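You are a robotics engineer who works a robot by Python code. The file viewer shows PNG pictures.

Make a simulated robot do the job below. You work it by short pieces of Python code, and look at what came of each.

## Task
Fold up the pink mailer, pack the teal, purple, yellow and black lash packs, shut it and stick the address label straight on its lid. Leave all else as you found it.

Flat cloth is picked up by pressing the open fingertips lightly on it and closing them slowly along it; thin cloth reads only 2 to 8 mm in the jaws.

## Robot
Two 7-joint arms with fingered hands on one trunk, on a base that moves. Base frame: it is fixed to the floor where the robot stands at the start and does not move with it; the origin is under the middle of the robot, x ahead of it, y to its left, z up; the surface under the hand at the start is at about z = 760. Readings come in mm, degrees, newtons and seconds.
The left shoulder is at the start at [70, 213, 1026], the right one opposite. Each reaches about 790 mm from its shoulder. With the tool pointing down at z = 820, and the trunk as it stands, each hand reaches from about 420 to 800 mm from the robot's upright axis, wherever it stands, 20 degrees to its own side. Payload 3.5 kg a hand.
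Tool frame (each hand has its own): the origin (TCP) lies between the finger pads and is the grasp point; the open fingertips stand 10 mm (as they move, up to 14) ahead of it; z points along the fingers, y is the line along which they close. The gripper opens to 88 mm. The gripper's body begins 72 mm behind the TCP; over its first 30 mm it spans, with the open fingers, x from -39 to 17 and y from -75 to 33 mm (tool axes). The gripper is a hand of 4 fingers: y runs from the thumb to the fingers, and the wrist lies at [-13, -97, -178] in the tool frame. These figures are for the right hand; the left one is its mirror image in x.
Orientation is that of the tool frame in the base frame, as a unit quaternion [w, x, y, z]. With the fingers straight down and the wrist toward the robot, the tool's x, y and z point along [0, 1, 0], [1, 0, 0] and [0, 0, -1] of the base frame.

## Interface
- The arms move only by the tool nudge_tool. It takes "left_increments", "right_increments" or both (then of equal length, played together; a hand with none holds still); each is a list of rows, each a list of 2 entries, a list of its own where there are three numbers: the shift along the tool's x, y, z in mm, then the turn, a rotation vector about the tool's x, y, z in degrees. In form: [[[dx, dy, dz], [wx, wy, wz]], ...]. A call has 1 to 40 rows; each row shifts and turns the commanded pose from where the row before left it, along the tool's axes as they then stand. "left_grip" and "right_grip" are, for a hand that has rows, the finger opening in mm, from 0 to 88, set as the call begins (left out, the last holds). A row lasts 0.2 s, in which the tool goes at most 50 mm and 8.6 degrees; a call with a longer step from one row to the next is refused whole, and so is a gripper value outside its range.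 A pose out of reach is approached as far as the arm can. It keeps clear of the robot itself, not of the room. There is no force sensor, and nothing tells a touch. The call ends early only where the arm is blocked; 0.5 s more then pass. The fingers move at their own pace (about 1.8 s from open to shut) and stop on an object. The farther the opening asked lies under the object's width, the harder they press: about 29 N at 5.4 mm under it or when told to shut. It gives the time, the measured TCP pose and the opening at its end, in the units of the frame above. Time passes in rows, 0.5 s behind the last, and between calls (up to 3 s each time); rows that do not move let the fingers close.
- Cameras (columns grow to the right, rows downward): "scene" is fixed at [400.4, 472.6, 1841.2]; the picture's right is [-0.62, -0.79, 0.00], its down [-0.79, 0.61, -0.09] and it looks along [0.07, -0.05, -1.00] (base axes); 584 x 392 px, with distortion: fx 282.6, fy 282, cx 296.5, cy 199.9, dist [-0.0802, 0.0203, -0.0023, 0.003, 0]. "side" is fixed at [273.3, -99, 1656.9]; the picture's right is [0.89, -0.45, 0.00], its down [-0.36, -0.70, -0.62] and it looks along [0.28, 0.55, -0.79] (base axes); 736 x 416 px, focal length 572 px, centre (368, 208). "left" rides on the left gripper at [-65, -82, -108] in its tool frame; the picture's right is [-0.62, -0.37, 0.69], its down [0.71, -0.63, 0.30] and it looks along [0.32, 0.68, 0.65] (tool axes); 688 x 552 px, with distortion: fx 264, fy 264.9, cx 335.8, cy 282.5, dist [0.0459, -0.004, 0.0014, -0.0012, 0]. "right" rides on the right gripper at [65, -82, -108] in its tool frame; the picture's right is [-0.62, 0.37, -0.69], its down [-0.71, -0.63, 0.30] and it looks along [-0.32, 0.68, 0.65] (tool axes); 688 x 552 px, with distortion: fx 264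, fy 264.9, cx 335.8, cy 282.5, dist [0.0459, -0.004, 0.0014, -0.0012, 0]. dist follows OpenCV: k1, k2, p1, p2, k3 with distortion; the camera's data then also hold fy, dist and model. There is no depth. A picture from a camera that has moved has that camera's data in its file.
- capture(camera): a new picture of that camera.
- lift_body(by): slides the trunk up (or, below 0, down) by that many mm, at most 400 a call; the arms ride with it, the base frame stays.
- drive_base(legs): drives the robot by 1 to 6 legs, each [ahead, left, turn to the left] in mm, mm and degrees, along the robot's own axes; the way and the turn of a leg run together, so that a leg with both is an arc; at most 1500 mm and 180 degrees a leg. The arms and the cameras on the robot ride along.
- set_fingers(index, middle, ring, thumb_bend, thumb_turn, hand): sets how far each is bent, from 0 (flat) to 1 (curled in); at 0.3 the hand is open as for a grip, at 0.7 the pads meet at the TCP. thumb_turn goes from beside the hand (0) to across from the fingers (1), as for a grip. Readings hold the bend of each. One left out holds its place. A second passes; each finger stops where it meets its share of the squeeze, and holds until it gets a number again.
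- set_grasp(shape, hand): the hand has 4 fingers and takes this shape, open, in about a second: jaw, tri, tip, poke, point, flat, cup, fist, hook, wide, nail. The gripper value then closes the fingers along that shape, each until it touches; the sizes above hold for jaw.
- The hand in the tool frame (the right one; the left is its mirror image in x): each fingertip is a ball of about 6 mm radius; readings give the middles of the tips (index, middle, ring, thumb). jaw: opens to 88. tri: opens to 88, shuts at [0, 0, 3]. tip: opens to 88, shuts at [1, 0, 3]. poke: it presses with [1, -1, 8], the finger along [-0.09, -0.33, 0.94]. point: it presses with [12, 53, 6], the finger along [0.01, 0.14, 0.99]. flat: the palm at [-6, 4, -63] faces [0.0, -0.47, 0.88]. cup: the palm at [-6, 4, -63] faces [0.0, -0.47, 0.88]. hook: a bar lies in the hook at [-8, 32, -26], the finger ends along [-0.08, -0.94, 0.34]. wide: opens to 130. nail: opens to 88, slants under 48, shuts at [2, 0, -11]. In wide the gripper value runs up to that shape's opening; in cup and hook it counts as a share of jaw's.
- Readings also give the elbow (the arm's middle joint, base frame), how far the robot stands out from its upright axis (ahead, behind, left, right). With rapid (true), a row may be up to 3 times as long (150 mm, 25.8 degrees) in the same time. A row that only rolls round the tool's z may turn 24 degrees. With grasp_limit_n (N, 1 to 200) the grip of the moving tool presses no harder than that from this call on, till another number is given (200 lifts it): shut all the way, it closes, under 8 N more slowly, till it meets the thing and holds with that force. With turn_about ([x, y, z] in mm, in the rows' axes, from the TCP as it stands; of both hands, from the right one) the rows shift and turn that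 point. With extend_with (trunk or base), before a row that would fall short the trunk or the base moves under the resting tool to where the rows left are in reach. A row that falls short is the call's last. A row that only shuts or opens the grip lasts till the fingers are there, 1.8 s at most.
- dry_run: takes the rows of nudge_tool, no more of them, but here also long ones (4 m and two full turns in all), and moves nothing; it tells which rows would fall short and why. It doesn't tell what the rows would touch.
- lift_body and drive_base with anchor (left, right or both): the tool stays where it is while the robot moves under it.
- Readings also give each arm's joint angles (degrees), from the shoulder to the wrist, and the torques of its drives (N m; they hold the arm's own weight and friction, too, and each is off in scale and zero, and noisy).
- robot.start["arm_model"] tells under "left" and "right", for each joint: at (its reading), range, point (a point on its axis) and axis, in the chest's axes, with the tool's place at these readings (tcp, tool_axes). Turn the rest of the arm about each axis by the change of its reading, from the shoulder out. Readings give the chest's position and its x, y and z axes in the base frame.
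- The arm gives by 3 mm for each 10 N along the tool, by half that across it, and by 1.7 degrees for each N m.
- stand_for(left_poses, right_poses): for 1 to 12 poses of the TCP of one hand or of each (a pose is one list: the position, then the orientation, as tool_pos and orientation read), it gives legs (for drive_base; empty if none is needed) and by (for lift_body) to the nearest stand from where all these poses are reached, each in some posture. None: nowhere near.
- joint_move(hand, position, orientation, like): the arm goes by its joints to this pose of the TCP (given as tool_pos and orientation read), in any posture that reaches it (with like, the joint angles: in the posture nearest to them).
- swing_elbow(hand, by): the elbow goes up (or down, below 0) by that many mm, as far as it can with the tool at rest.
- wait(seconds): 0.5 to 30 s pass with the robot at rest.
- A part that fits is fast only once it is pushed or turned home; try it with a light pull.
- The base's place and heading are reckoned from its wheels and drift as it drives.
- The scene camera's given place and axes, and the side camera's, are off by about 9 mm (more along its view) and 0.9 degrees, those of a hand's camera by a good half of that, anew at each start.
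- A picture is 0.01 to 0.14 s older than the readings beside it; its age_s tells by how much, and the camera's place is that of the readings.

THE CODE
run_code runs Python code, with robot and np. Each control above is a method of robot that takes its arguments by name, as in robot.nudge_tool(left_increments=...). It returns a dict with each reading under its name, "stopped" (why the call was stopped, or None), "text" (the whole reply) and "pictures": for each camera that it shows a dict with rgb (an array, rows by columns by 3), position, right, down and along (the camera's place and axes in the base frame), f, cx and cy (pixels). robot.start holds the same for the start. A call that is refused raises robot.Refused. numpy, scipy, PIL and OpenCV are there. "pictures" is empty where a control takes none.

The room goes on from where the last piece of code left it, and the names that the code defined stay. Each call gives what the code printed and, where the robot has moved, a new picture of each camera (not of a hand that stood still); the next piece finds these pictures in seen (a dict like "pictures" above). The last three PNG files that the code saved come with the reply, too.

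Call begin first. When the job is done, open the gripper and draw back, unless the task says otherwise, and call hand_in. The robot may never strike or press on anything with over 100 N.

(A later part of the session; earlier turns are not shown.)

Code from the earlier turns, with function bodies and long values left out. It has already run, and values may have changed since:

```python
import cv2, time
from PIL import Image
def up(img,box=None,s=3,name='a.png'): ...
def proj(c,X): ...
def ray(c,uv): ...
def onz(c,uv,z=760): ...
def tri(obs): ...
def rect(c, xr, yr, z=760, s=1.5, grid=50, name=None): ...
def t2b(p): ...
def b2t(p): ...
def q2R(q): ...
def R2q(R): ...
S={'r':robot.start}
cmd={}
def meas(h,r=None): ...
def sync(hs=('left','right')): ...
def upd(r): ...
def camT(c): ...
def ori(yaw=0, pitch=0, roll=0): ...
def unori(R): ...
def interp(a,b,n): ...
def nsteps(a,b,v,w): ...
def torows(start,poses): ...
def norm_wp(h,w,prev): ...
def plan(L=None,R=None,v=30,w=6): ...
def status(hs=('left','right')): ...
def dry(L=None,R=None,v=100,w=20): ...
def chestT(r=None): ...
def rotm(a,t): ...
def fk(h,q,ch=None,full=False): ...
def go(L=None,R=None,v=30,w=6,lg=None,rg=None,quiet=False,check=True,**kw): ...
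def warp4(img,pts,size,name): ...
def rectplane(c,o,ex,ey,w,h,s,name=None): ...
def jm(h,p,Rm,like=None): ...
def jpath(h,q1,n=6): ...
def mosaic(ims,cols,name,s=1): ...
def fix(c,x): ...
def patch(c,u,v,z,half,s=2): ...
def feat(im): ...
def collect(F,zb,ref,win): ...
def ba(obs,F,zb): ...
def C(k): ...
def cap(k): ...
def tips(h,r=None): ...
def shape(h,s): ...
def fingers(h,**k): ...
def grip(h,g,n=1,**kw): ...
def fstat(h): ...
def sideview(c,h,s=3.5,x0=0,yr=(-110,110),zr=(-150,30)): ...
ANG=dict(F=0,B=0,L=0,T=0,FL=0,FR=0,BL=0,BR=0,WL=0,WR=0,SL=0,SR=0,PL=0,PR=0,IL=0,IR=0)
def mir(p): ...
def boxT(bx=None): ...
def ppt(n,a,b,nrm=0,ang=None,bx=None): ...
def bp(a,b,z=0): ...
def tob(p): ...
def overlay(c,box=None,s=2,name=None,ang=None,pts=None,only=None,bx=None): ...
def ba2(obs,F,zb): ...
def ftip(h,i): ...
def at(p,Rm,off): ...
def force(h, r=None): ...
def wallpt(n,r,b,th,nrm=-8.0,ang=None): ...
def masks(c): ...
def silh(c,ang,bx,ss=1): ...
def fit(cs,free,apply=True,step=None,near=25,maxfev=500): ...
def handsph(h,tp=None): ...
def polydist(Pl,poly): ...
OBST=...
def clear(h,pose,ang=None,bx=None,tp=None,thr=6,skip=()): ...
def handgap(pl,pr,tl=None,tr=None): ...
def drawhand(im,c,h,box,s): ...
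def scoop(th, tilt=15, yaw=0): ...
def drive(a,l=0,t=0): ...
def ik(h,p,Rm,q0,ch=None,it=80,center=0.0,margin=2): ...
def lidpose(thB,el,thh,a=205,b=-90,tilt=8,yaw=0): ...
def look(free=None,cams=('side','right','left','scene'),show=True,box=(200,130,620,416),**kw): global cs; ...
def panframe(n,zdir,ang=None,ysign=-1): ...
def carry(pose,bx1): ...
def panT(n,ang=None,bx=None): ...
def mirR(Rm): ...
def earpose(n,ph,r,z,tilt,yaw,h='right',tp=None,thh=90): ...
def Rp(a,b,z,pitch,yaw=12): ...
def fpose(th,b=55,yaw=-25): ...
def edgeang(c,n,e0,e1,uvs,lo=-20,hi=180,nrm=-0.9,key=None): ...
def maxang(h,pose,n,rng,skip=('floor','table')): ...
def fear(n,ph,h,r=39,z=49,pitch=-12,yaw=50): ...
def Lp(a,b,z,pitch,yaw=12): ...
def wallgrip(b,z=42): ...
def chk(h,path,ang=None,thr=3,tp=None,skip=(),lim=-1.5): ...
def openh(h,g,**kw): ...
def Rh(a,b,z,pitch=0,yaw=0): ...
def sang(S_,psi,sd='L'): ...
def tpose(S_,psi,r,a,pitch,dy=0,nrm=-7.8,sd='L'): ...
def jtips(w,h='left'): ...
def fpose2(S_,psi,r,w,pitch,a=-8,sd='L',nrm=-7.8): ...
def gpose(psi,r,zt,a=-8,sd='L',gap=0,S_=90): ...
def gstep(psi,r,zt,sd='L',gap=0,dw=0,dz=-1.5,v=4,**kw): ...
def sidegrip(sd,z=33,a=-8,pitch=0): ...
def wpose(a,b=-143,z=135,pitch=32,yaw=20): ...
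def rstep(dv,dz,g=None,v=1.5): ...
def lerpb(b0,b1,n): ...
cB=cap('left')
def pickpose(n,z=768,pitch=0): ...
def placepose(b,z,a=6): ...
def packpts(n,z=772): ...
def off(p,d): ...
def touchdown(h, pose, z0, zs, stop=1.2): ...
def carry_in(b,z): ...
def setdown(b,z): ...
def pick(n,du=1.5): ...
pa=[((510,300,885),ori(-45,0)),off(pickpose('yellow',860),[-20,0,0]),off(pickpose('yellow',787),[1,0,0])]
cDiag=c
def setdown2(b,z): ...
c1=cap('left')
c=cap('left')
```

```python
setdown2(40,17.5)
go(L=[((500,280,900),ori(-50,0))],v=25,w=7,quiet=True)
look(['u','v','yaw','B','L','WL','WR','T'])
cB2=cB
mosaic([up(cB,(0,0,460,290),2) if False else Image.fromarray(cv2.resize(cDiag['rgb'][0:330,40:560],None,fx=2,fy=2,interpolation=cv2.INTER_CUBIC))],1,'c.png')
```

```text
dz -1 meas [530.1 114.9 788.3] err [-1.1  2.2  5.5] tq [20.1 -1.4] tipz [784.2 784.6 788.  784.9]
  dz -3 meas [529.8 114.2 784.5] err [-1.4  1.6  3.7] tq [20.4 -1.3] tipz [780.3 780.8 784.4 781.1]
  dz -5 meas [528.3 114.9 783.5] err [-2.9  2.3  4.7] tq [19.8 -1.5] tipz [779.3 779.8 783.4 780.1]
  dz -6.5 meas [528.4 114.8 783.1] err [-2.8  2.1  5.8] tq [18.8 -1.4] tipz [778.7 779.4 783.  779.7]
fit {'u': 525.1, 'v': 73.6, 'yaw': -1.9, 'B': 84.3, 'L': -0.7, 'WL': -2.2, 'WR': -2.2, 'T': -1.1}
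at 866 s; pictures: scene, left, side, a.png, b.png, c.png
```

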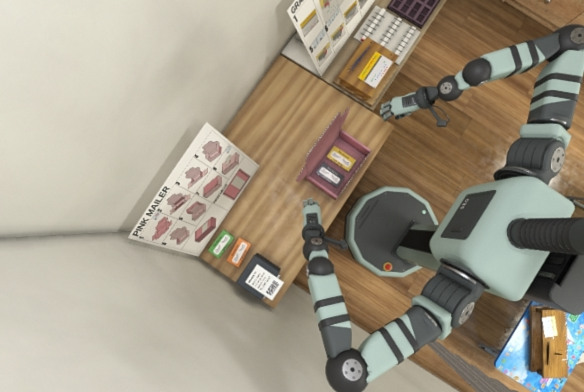

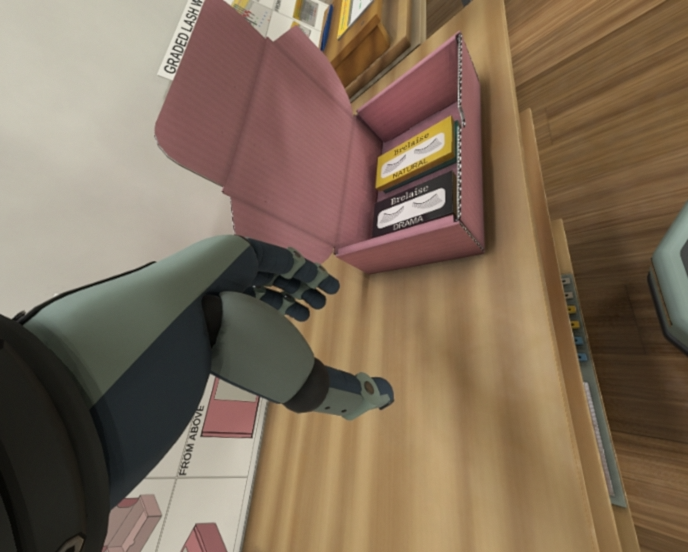

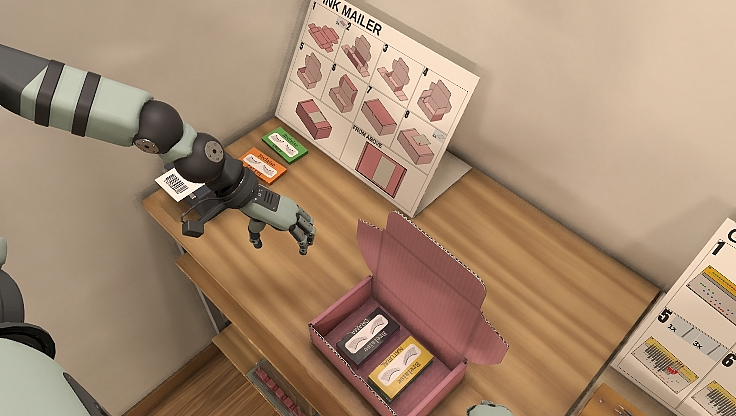

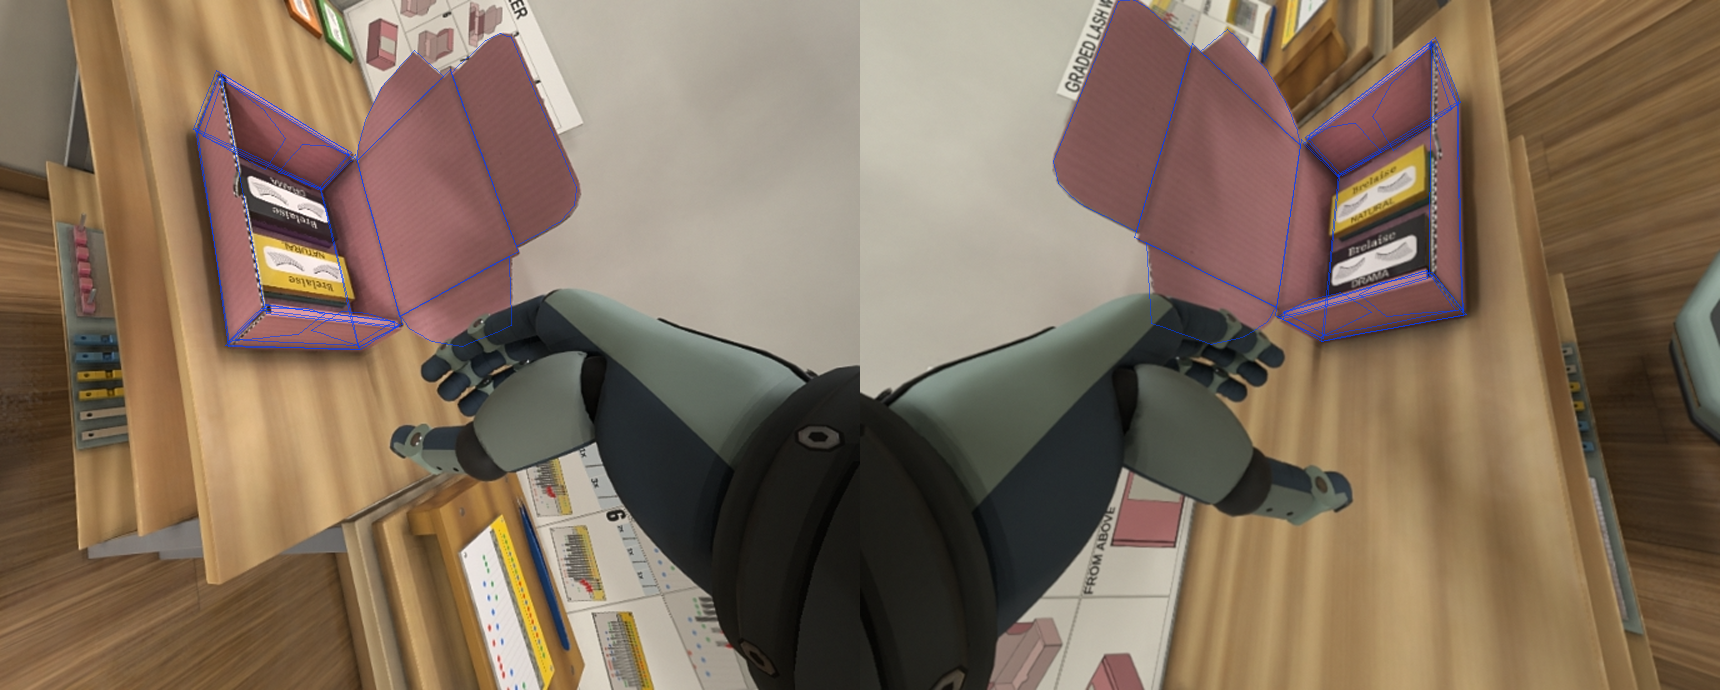

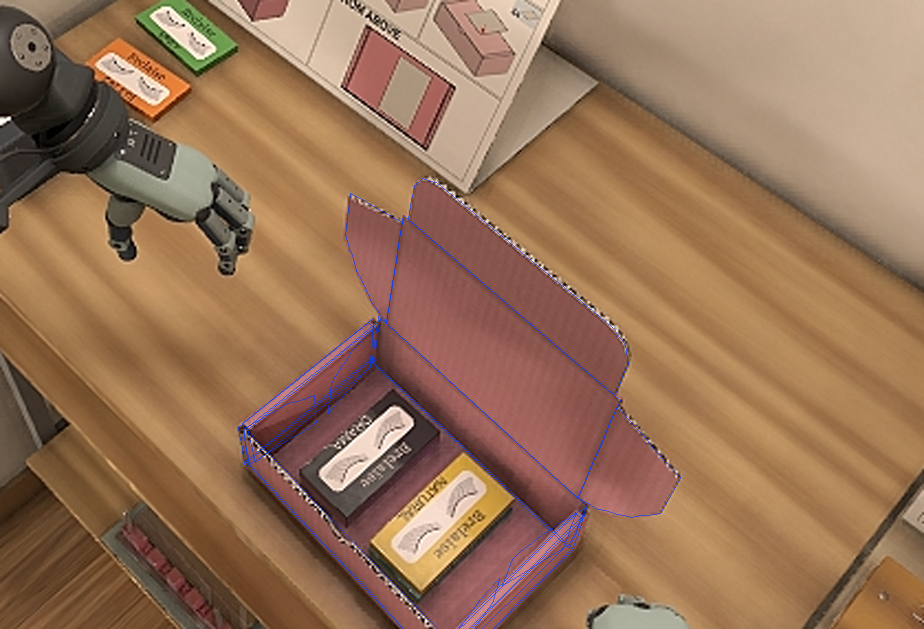

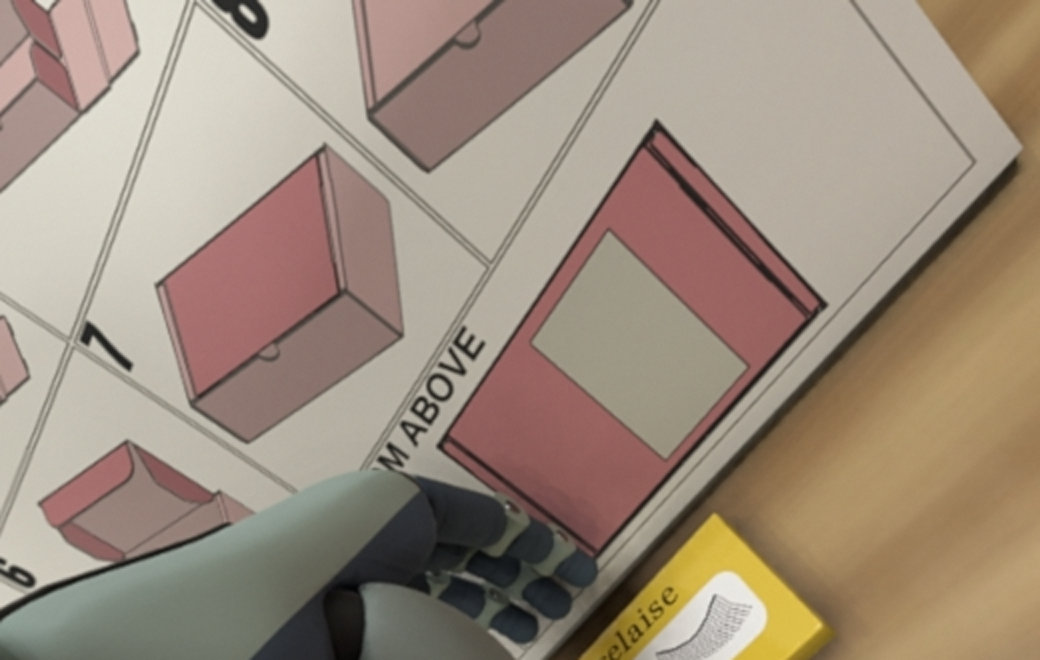

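```python
ANG.update(T=0,WL=-2,WR=-2,F=90)
OBST['packs']=((610,500,760),(770,625,774))
def stackobs():
    P=np.array([bp(a,b,z) for a in(-45,57) for b in(-60,67) for z in(0,23)]); OBST['stack']=(tuple(P.min(0)),tuple(P.max(0)))
stackobs()
def tuckpose(T,lead=0,phi=0,r=38,b=20,ang=None,h='left'):
    an={'T':T,**(ang or {})}; sg=1 if h=='left' else -1
    p=ppt('T',258.7+r,b,-0.9,an)
    Rm,_=panT('T',{**an,'T':T+lead}); ex,ey,ez=Rm.T
    f=np.radians(phi); z=-ex*np.cos(f)-sg*ey*np.sin(f); y=-ez; x=np.cross(y,z)
    return at(p,np.c_[x,y,z],np.array([0,0,3.]))
hold=sidegrip('R')
seq=[(0,0),(15,10),(30,10),(50,8),(70,3),(85,-3),(98,-10)]
for phi in (0,25,45):
    print('phi',phi)
    for T,l in seq:
        ps=tuckpose(T,l,phi); print('  ',T,ps[0].round(),np.round(unori(ps[1])),{k:v for k,v in clear('left',ps,{'T':T},tp=jtips(2),thr=10).items() if '/T' not in k},handgap(ps,hold,jtips(2),jtips(6,'right')))
    p0=tuckpose(0,0,phi)
    d=robot.dry_run(left_increments=torows(cmd['left'],plan([off(p0,[-40,60,60]),off(p0,[0,0,40])]+[tuckpose(T,l,phi) for T,l in seq],None,150,15)['left'])); print(d['text'][:700])
print({k:(v['range']) for k,v in enumerate(robot.start['arm_model']['left']['joints'])} if 'joints' in robot.start['arm_model']['left'] else robot.start['arm_model']['left'])
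```

```text
phi 0
   0 [617.  91. 995.] [-2. -6.  0.] {} (141, 'cam', 'wrist')
   15 [605.  91. 994.] [-2. 19.  0.] {} (120, 'cam', 'wrist')
   30 [595.  91. 991.] [-2. 34.  0.] {} (112, 'cam', 'wrist')
   50 [584.  92. 983.] [-2. 52. -0.] {} (101, 'cam', 'wrist')
   70 [575.  92. 972.] [-2. 67. -0.] {} (74, 'cam', 'palm')
   85 [572.  92. 962.] [-2. 76.  0.] {} (55, 'cam', 'palm')
   98 [571.  92. 953.] [-2. 82.  0.] {} (43, 'cam', 'palm')
left hand would fall short: row 11, 12, 13, 14 (row 11: joint 5 at its end (1 is at the shoulder); short by 7.0 mm and 9.0 degrees; another posture of the arm reaches the last pose; with extend_with the robot looks for a place from which the rows are in reach)
left fingertips at the last pose, as now bent (base frame): [[525.0, 259.0, 993.0], [521.0, 273.0, 993.0], [515.0, 286.0, 994.0], [512.0, 261.0, 921.0]]
phi 25
   0 [617.  92. 994.] [ -2.  -6. -25.] {} (151, 'thumbtip', 'palm')
   15 [606.  92. 994.] [ -2.  19. -25.] {} (145, 'thumbtip', 'palm')
   30 [595.  93. 991.] [ -2.  34. -25.] {} (139, 'thumbtip', 'palm')
   50 [584.  93. 983.] [ -2.  52. -25.] {} (128, 'thumb', 'palm')
   70 [576.  93. 972.] [ -2.  67. -25.] {} (114, 'cam', 'palm')
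   85 [572.  93. 962.] [ -2.  76. -25.] {} (98, 'cam', 'palm')
   98 [572.  93. 953.] [ -2.  82. -25.] {} (89, 'cam', 'palm')
every row is in reach
left fingertips at the last pose, as now bent (base frame): [[523.0, 259.0, 993.0], [525.0, 273.0, 992.0], [525.0, 287.0, 993.0], [512.0, 261.0, 921.0]]
phi 45
   0 [617.  93. 994.] [ -2.  -6. -45.] {} (151, 'thumbtip', 'palm')
   15 [606.  93. 993.] [ -2.  19. -45.] {} (145, 'thumbtip', 'palm')
   30 [596.  93. 990.] [ -2.  34. -45.] {} (139, 'thumbtip', 'palm')
   50 [584.  94. 983.] [ -2.  52. -45.] {} (130, 'thumbtip', 'palm')
   70 [576.  94. 972.] [ -2.  67. -45.] {} (119, 'thumb', 'palm')
   85 [573.  94. 962.] [ -2.  76. -45.] {} (112, 'thumb', 'palm')
   98 [572.  94. 953.] [ -2.  82. -45.] {} (107, 'thumb', 'palm')
every row is in reach
left fingertips at the last pose, as now bent (base frame): [[521.0, 259.0, 994.0], [528.0, 271.0, 992.0], [532.0, 285.0, 992.0], [512.0, 261.0, 921.0]]
{'at': [166.38, 5.01, -79.29, 121.88, -56.22, -25.52, -40.97], 'range': [[-66.0, 170.0], [-23.0, 147.0], [-147.0, 147.0], [2.0, 144.0], [-84.0, 84.0], [-115.0, 115.0], [-172.0, 172.0]], 'point': [[67.7, 143.7, 0.6], [67.7, 211.2, 0.7], [88.2, 218.7, 86.4], [140.9, 264.7, 283.0], [152.1, 456.0, 167.9], [210.3, 476.5, 130.2], [243.5, 476.6, 86.4]], 'axis': [[0.0, -1.0, -0.0017], [-0.9724, -0.0004, 0.2332], [-0.2323, -0.0856, -0.9689], [-0.9593, 0.1847, 0.2137], [0.2821, 0.5898, 0.7566], [0.522, -0.7561, 0.3947], [-0.6048, -0.0018, 0.7964]], 'slides': [False, False, False, False, False, False, False], 'tcp': [307.8, 464.3, -47.3], 'tool_axes': [[0.0001, 1.0, 0.0024], [1.0, -0.0001, 0.0037], [0.0038, 0.0024, -1.0]]}
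at 866 s; pictures: scene, side
```

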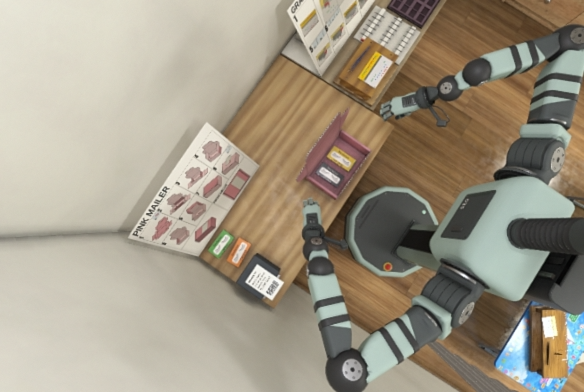

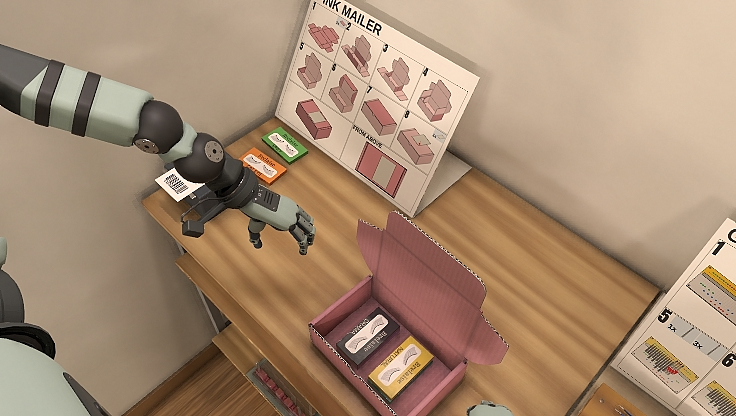

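```python
hold=sidegrip('R',z=36,a=-10)
hold=off(hold,[2,0,0])
pa=[off(hold,[-10,-15,75]),off(hold,[0,0,50]),hold]
print(S['r']['right_grip_width']); chk('right',pa,thr=5)
go(R=pa[:2],v=20,w=6,quiet=True); go(R=pa[2:],v=8)
PHI=30
p0=tuckpose(0,0,PHI)
pa=[((520,260,1000),ori(-25,0)),(p0[0]-45*p0[1][:,2],p0[1])]
openh('left',34,grasp_limit_n=200)
chk('left',pa,thr=8)
go(L=pa,v=25,w=7)
look(['u','v','yaw','L','T'])
```

```text
25.8
chk right {'ringtip/BR': 2, 'middletip/BR': 4}
R [515.3 -31.3 801.8] [87.4  0.6  0. ] err [ 1.5  0.4 -0.2] 1.0 g 25.8 J [96, 37, 52, 96, 22, -19, -114] elb [ 370. -302. 1165.]
chk left {'middletip/T': 4, 'ringtip/T': 8}
L [ 621.6  112.7 1037.2] [ -2.4  -6.7 -29.9] err [-0.1 -1.7  4.2] 0.6 g 33.3 J [127, 28, 53, 97, 31, -8, -4] elb [ 348.  403. 1306.]
fit {'u': 525.6, 'v': 73.6, 'yaw': -1.6, 'L': 0.1, 'T': -2.2}
at 877 s; pictures: scene, right, left, side, a.png, b.png
```

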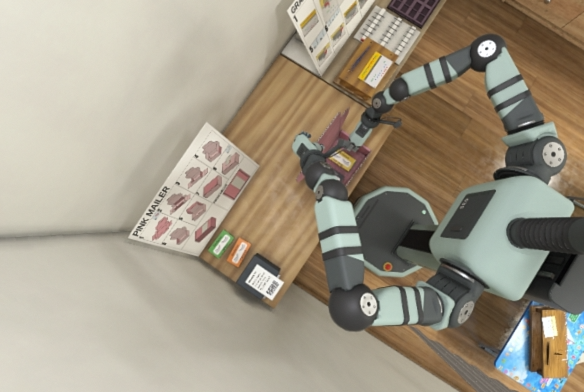

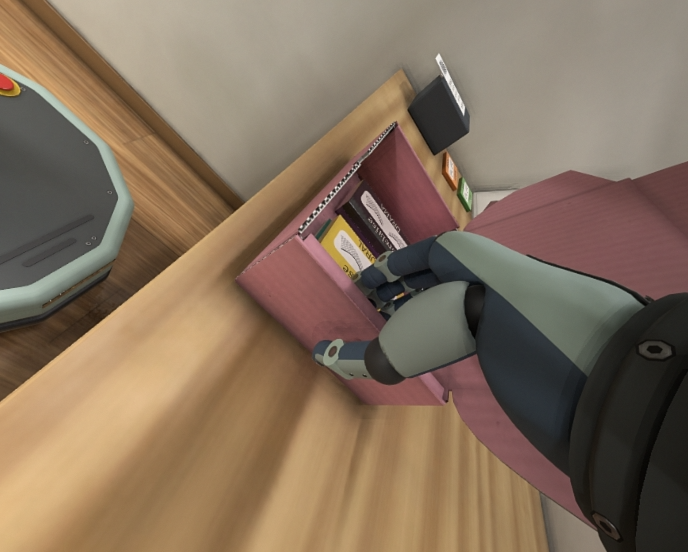

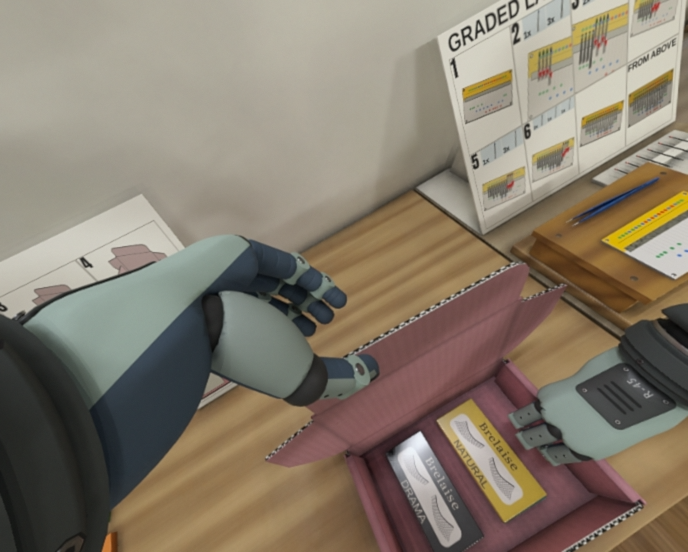

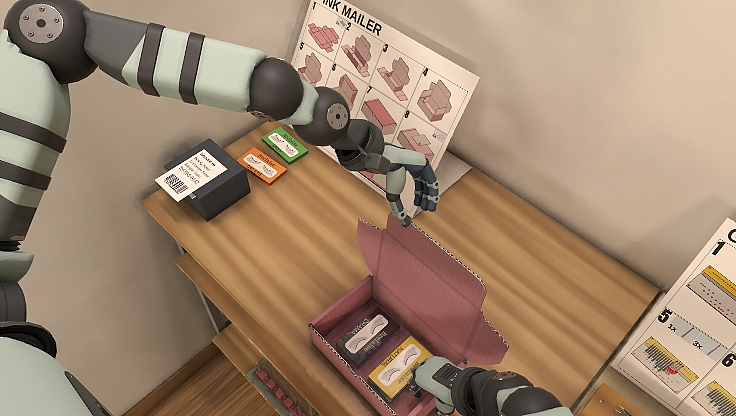

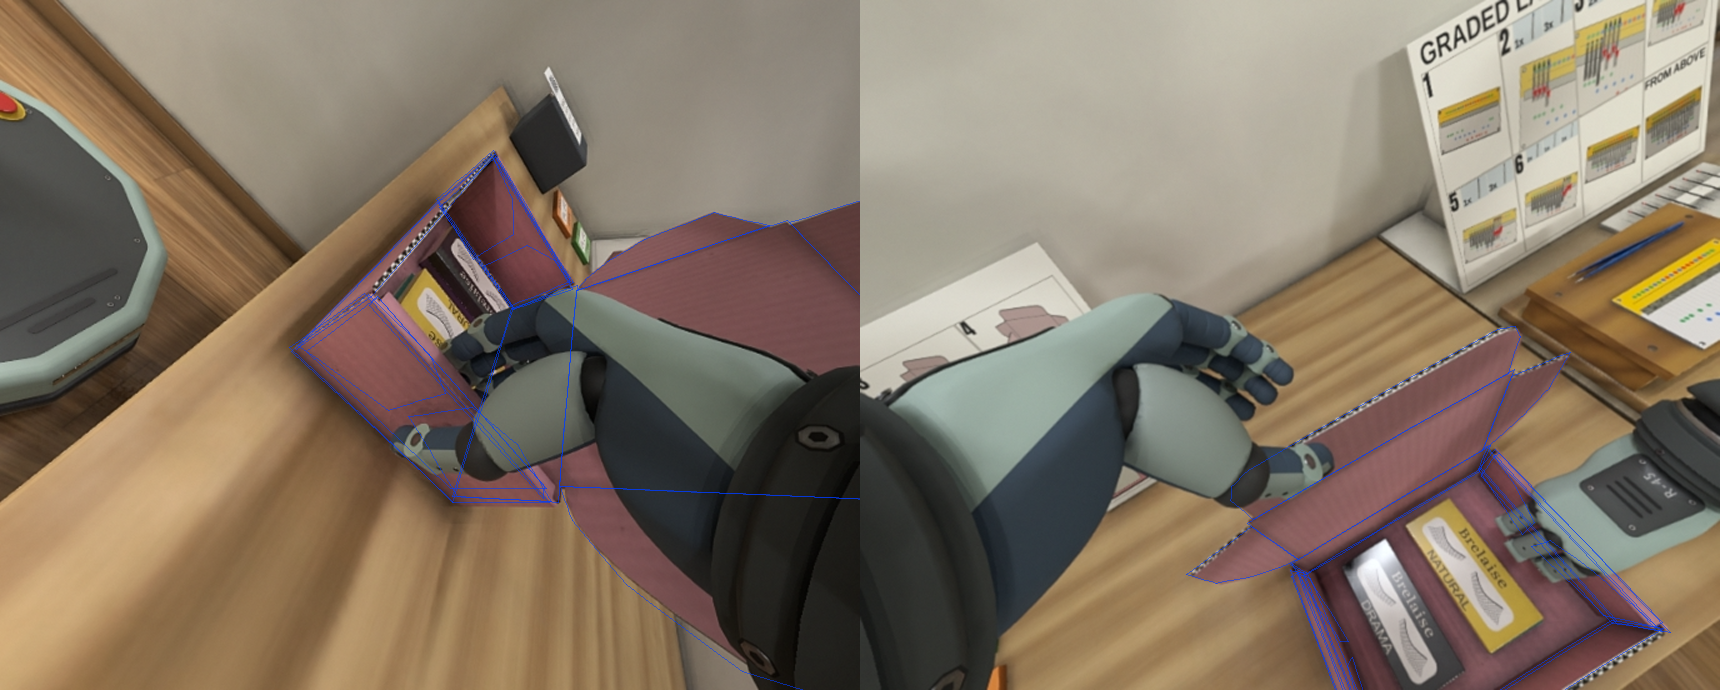

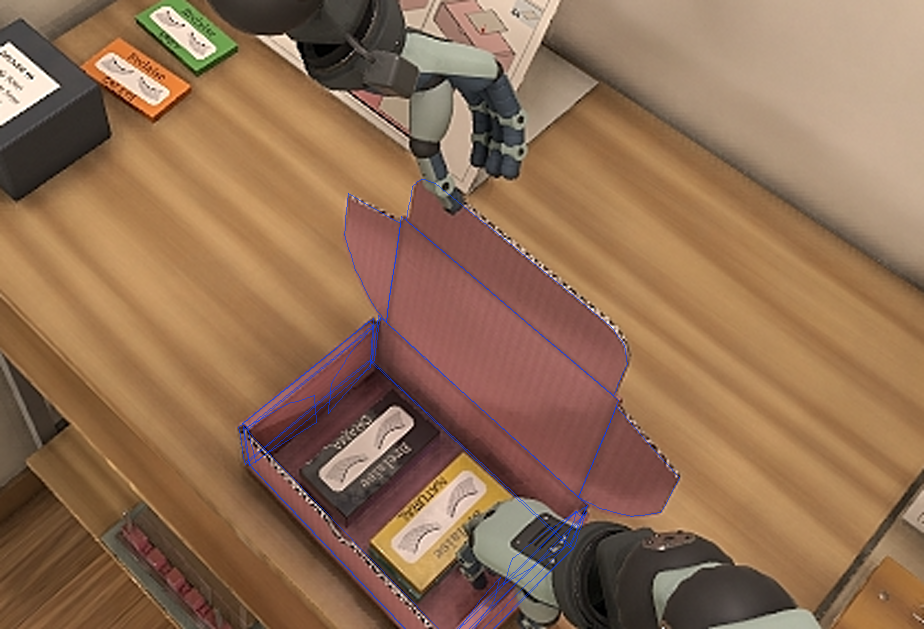

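```python
grip('right',0,1,grasp_limit_n=20); upd(robot.wait(seconds=.5))
go(R=[off(hold,[0,0,-3])],v=2); fstat('right')
EL=np.array([0,1.5,-4.])
go(L=[off(tuckpose(-2,2,PHI),EL)],v=8)
grip('left',0,1,grasp_limit_n=22); upd(robot.wait(seconds=.5)); fstat('left'); status(['left'])
c0=cap('left')
go(L=[off(tuckpose(T,l,PHI),EL) for T,l in [(8,10),(18,12),(30,12)]],v=4,w=3)
ANG['T']=30
look(['u','v','yaw','L','T'])
overlay(c0,None,1.25,'c.png',ang={'T':-2})
```

```text
R [515.6 -32.4 802.1] [87.4  0.6  0. ] err [ 1.8 -0.7  3.1] 1.0 g 1.8 J [96, 37, 52, 96, 22, -19, -114] elb [ 374. -301. 1163.]
right jaw 1.8 [0.68, 0.69, 0.7, 0.68, 1.0] [[5.2, 7.2, 4.1], [-9.2, 7.0, 3.2], [-22.9, 5.6, 0.2], [1.3, -9.3, 2.7]]
L [615.5  92.7 996.2] [ -1.8  -5.9 -29.9] err [-0.8 -1.4  5.9] 0.3 g 33.3 J [121, 26, 54, 99, 30, 1, -3] elb [ 366.  388. 1283.]
left jaw 0.0 [0.7, 0.7, 0.71, 0.69, 1.0] [[-5.2, 1.8, 2.9], [10.1, 2.5, 3.5], [23.2, 6.0, -0.9], [-0.1, -7.2, 2.4]]
L [615.6  92.8 996.3] [ -1.8  -5.7 -30. ] err [-0.7 -1.2  6. ] 0.2 g 0.0 J [121, 26, 54, 100, 30, 1, -3] elb [ 370.  391. 1287.]
L [590.4  96.5 993.5] [ -2.1  35.6 -29.9] err [-3.4  1.8  6.8] 0.8 g 0.0 J [110, 34, 40, 123, -27, 53, -57] elb [ 368.  432. 1224.]
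fit {'u': 533.6, 'v': 72.2, 'yaw': -5.0, 'L': 8.2, 'T': 15.1}
at 887 s; pictures: scene, right, left, side, a.png, b.png, c.png
```

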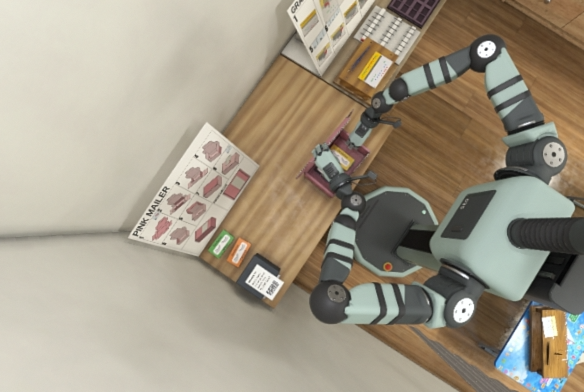

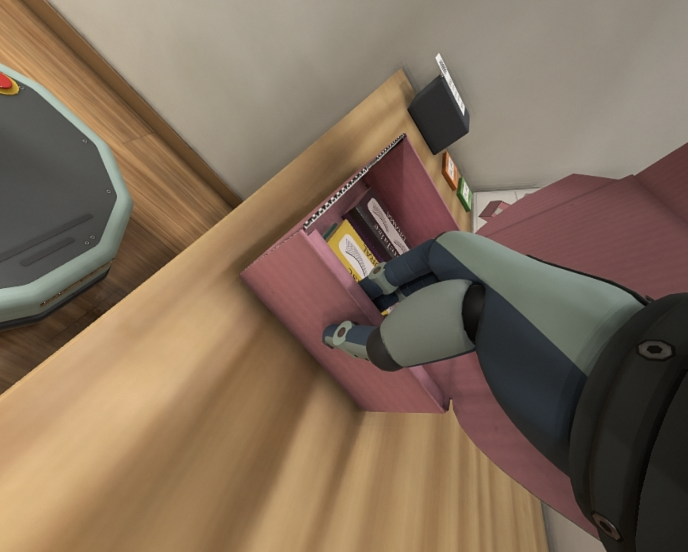

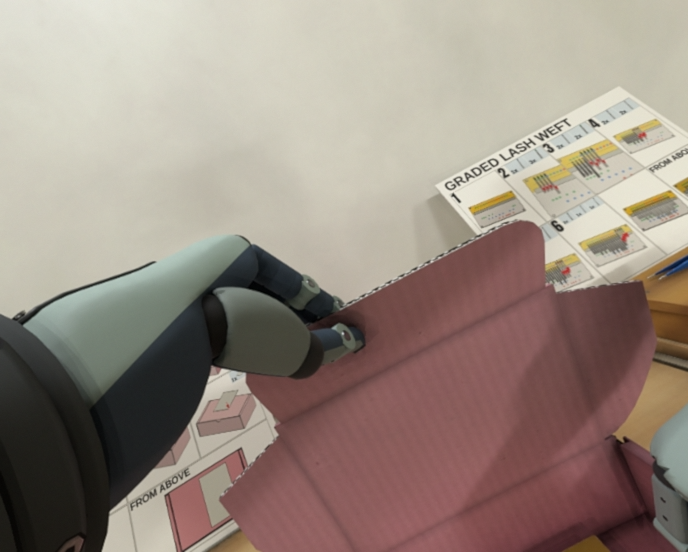

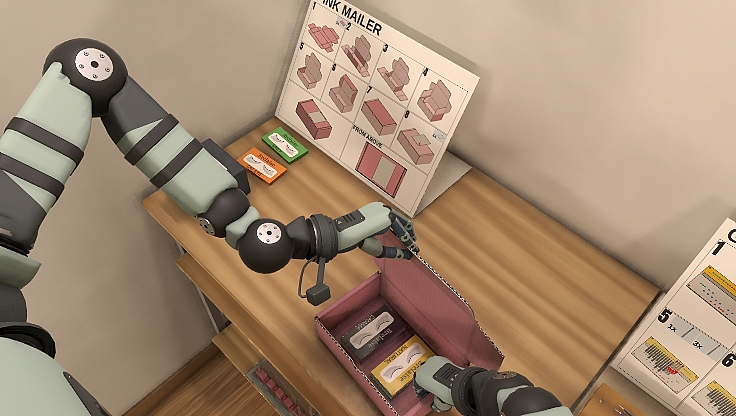

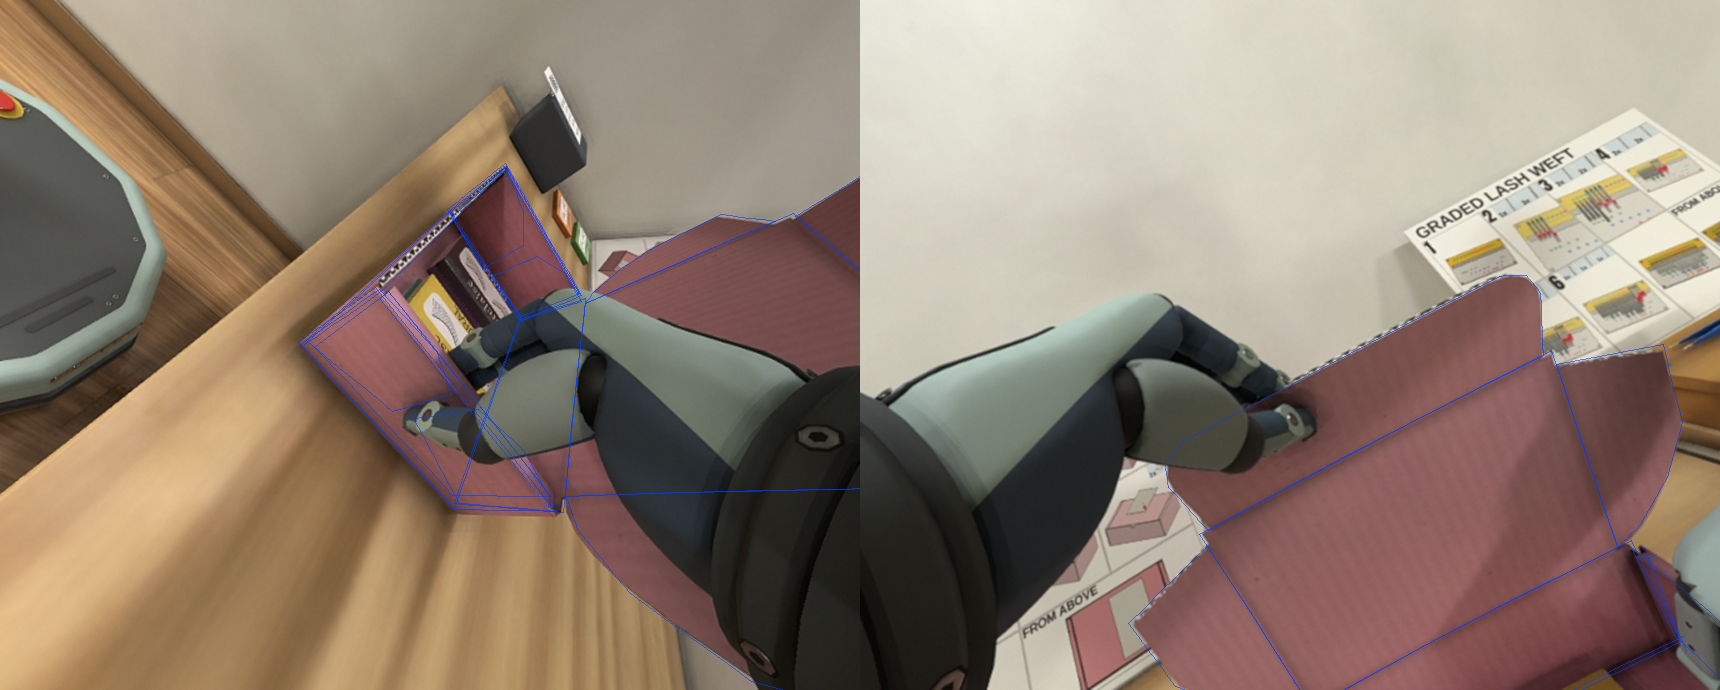

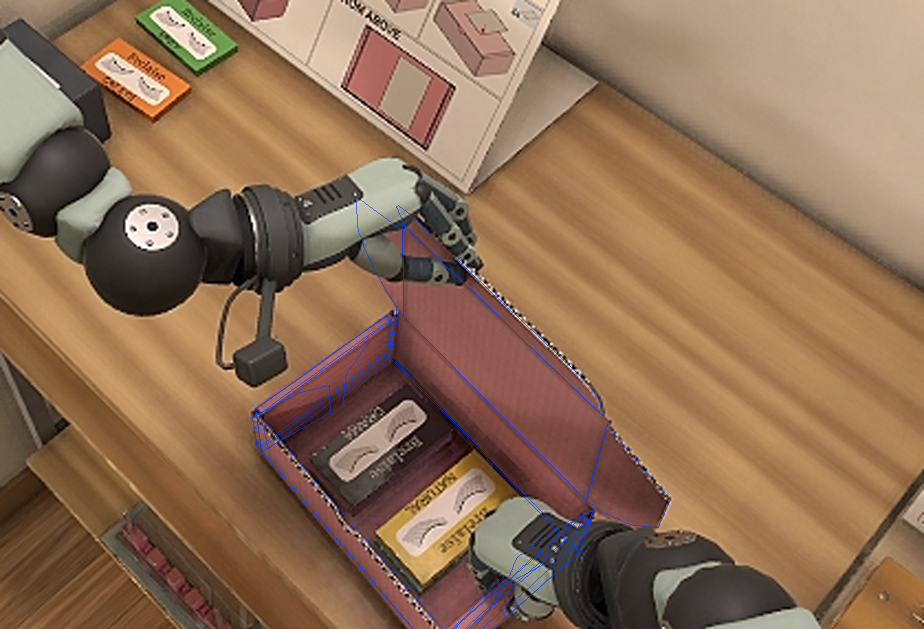

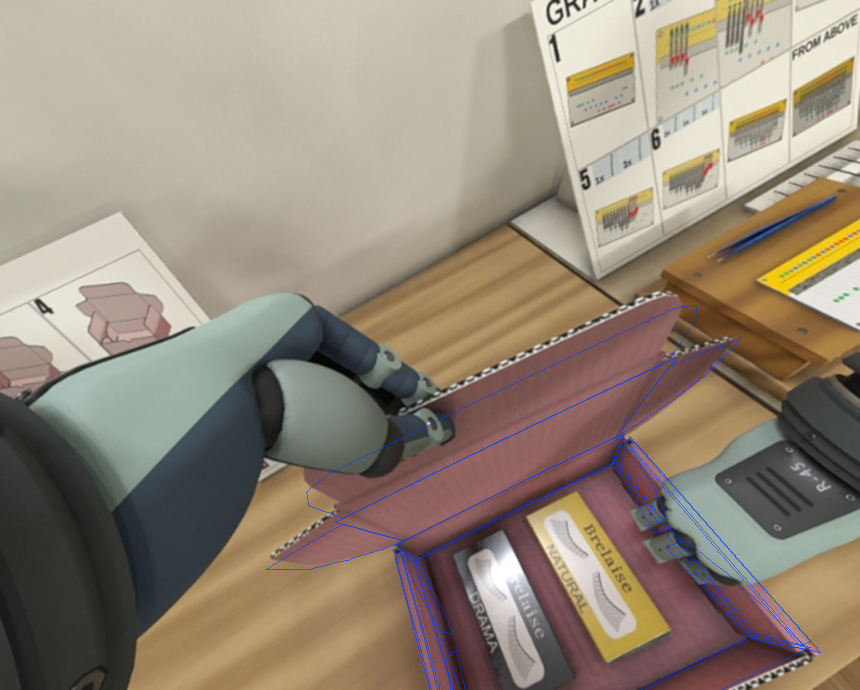

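```python
def inpan(n,p): Rm,t=panT(n); return ((p-t)@Rm).round(1)
print([inpan('T',t) for t in tips('left')])
q=inpan('T',tips('left')[3]); rr=q[0]-258.7; bb=q[1]
AL={'L':9}
pa=[off(tuckpose(T,l,PHI,r=rr,b=bb,ang=AL),EL) for T,l in [(28,8),(42,4),(55,0)]]
print([(p[0].round(),np.round(unori(p[1]))) for p in pa],cmd['left'][0].round())
go(L=pa,v=3,w=2)
ANG.update(T=55,L=9)
look(['u','v','yaw','L','T']); print([inpan('T',t) for t in tips('left')]); status(['right'])
```

```text
[array([300.2,  22.8,  -5.5]), array([293. ,  35.5,  -5.2]), array([291.5,  49.2,  -6.3]), array([296.5,  27.8,   4.2])]
[(array([580.,  99., 985.]), array([ -5.,  39., -30.])), (array([572., 100., 979.]), array([ -5.,  49., -30.])), (array([567., 100., 972.]), array([ -5.,  58., -30.]))] [594.  95. 987.]
L [564.4  99.4 981.2] [ -5.1  58.1 -30.4] err [-2.1 -0.8  9.6] 0.5 g 0.0 J [79, 35, 46, 118, -78, 32, -118] elb [ 364.  435. 1090.]
fit {'u': 533.5, 'v': 72.6, 'yaw': -5.4, 'L': 13.6, 'T': 34.5}
[array([297.6,  22.8,  -5.7]), array([290.3,  34.3,  -4.9]), array([286. ,  50.2,  -7. ]), array([294.9,  27. ,   4.2])]
R [515.9 -31.1 800.9] [87.4  0.7 -0.1] err [2.1 0.6 1.9] 1.0 g 3.2 J [95, 37, 53, 95, 22, -19, -114] elb [ 373. -301. 1162.]
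at 891 s; pictures: scene, left, side, a.png, b.png
```

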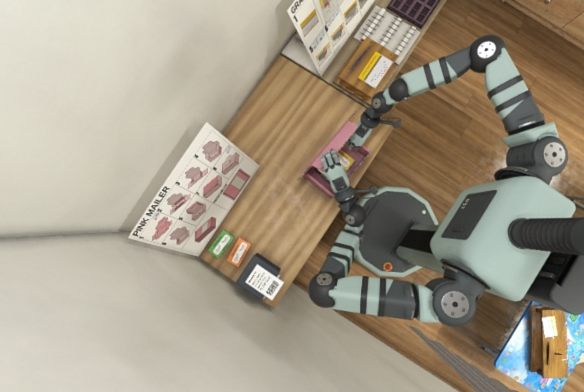

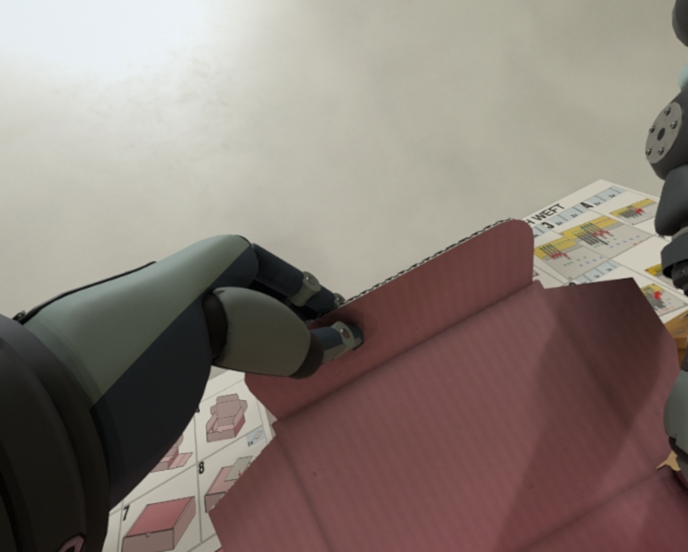

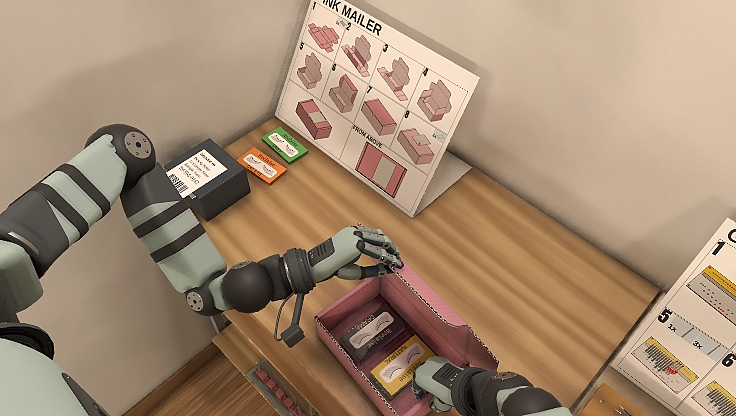

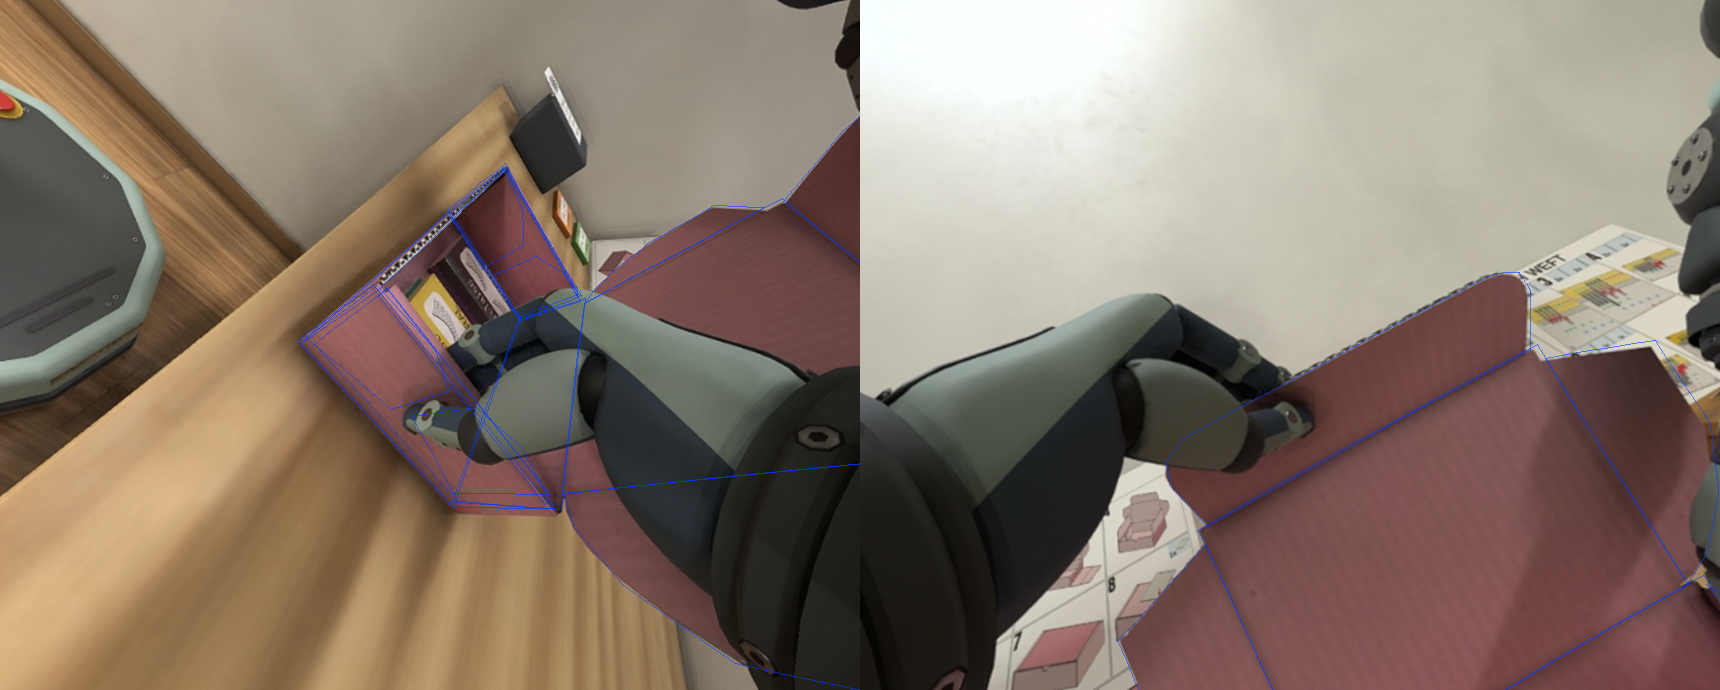

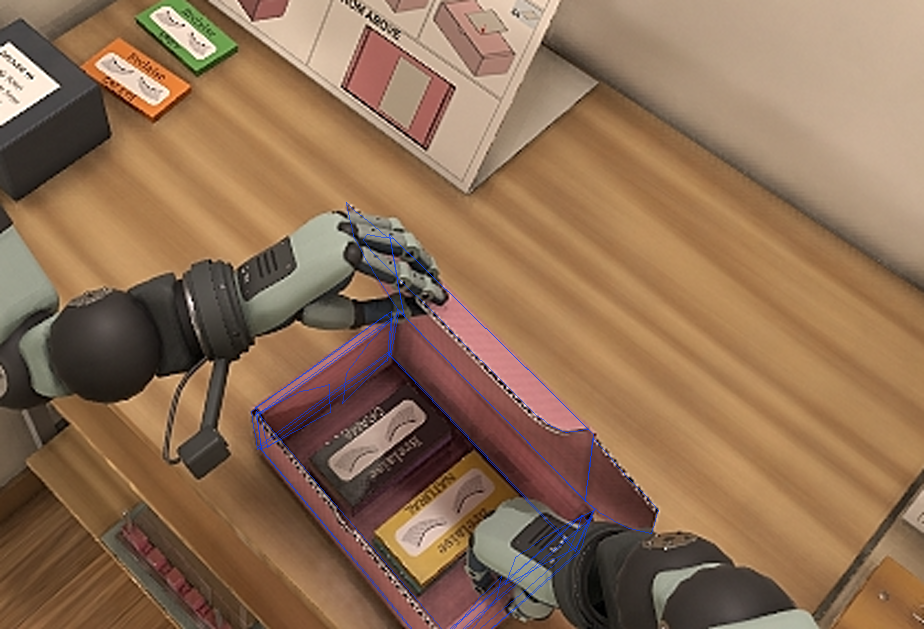

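```python
q=inpan('T',tips('left')[3]); rr=q[0]-258.7; bb=q[1]
EL=np.array([2,1,-9.])
pa=[off(tuckpose(T,l,PHI,r=rr,b=bb,ang={'L':L_}),EL) for T,l,L_ in [(48,5,11),(62,-2,8),(75,-8,6)]]
print([(p[0].round(),np.round(unori(p[1]))) for p in pa],cmd['left'][0].round())
go(L=pa,v=3,w=2)
ANG.update(T=72,L=7)
look(['u','v','yaw','L','T']); print([inpan('T',t) for t in tips('left')]); status(['right'])
```

```text
[(array([567.,  99., 968.]), array([ -5.,  58., -30.])), (array([570.,  99., 962.]), array([ -5.,  62., -30.])), (array([572.,  99., 956.]), array([ -5.,  67., -30.]))] [567. 100. 972.]
L [569.3  98.3 963.8] [ -5.8  67.5 -29.8] err [-2.8 -0.5  8. ] 0.3 g 0.0 J [63, 36, 61, 109, -75, 17, -124] elb [ 339.  439. 1026.]
fit {'u': 532.8, 'v': 72.4, 'yaw': -5.7, 'L': 5.2, 'T': 80.1}
[array([299.7,  23.2,  -5.3]), array([291.3,  34.5,  -4.3]), array([286.8,  49.4,  -5.4]), array([299. ,  28.5,   4.3])]
R [514.3 -32.4 800.4] [87.5  0.6  0. ] err [ 0.6 -0.7  1.4] 0.9 g 3.2 J [95, 37, 53, 95, 22, -19, -114] elb [ 373. -301. 1162.]
at 893 s; pictures: scene, left, side, a.png, b.png
```

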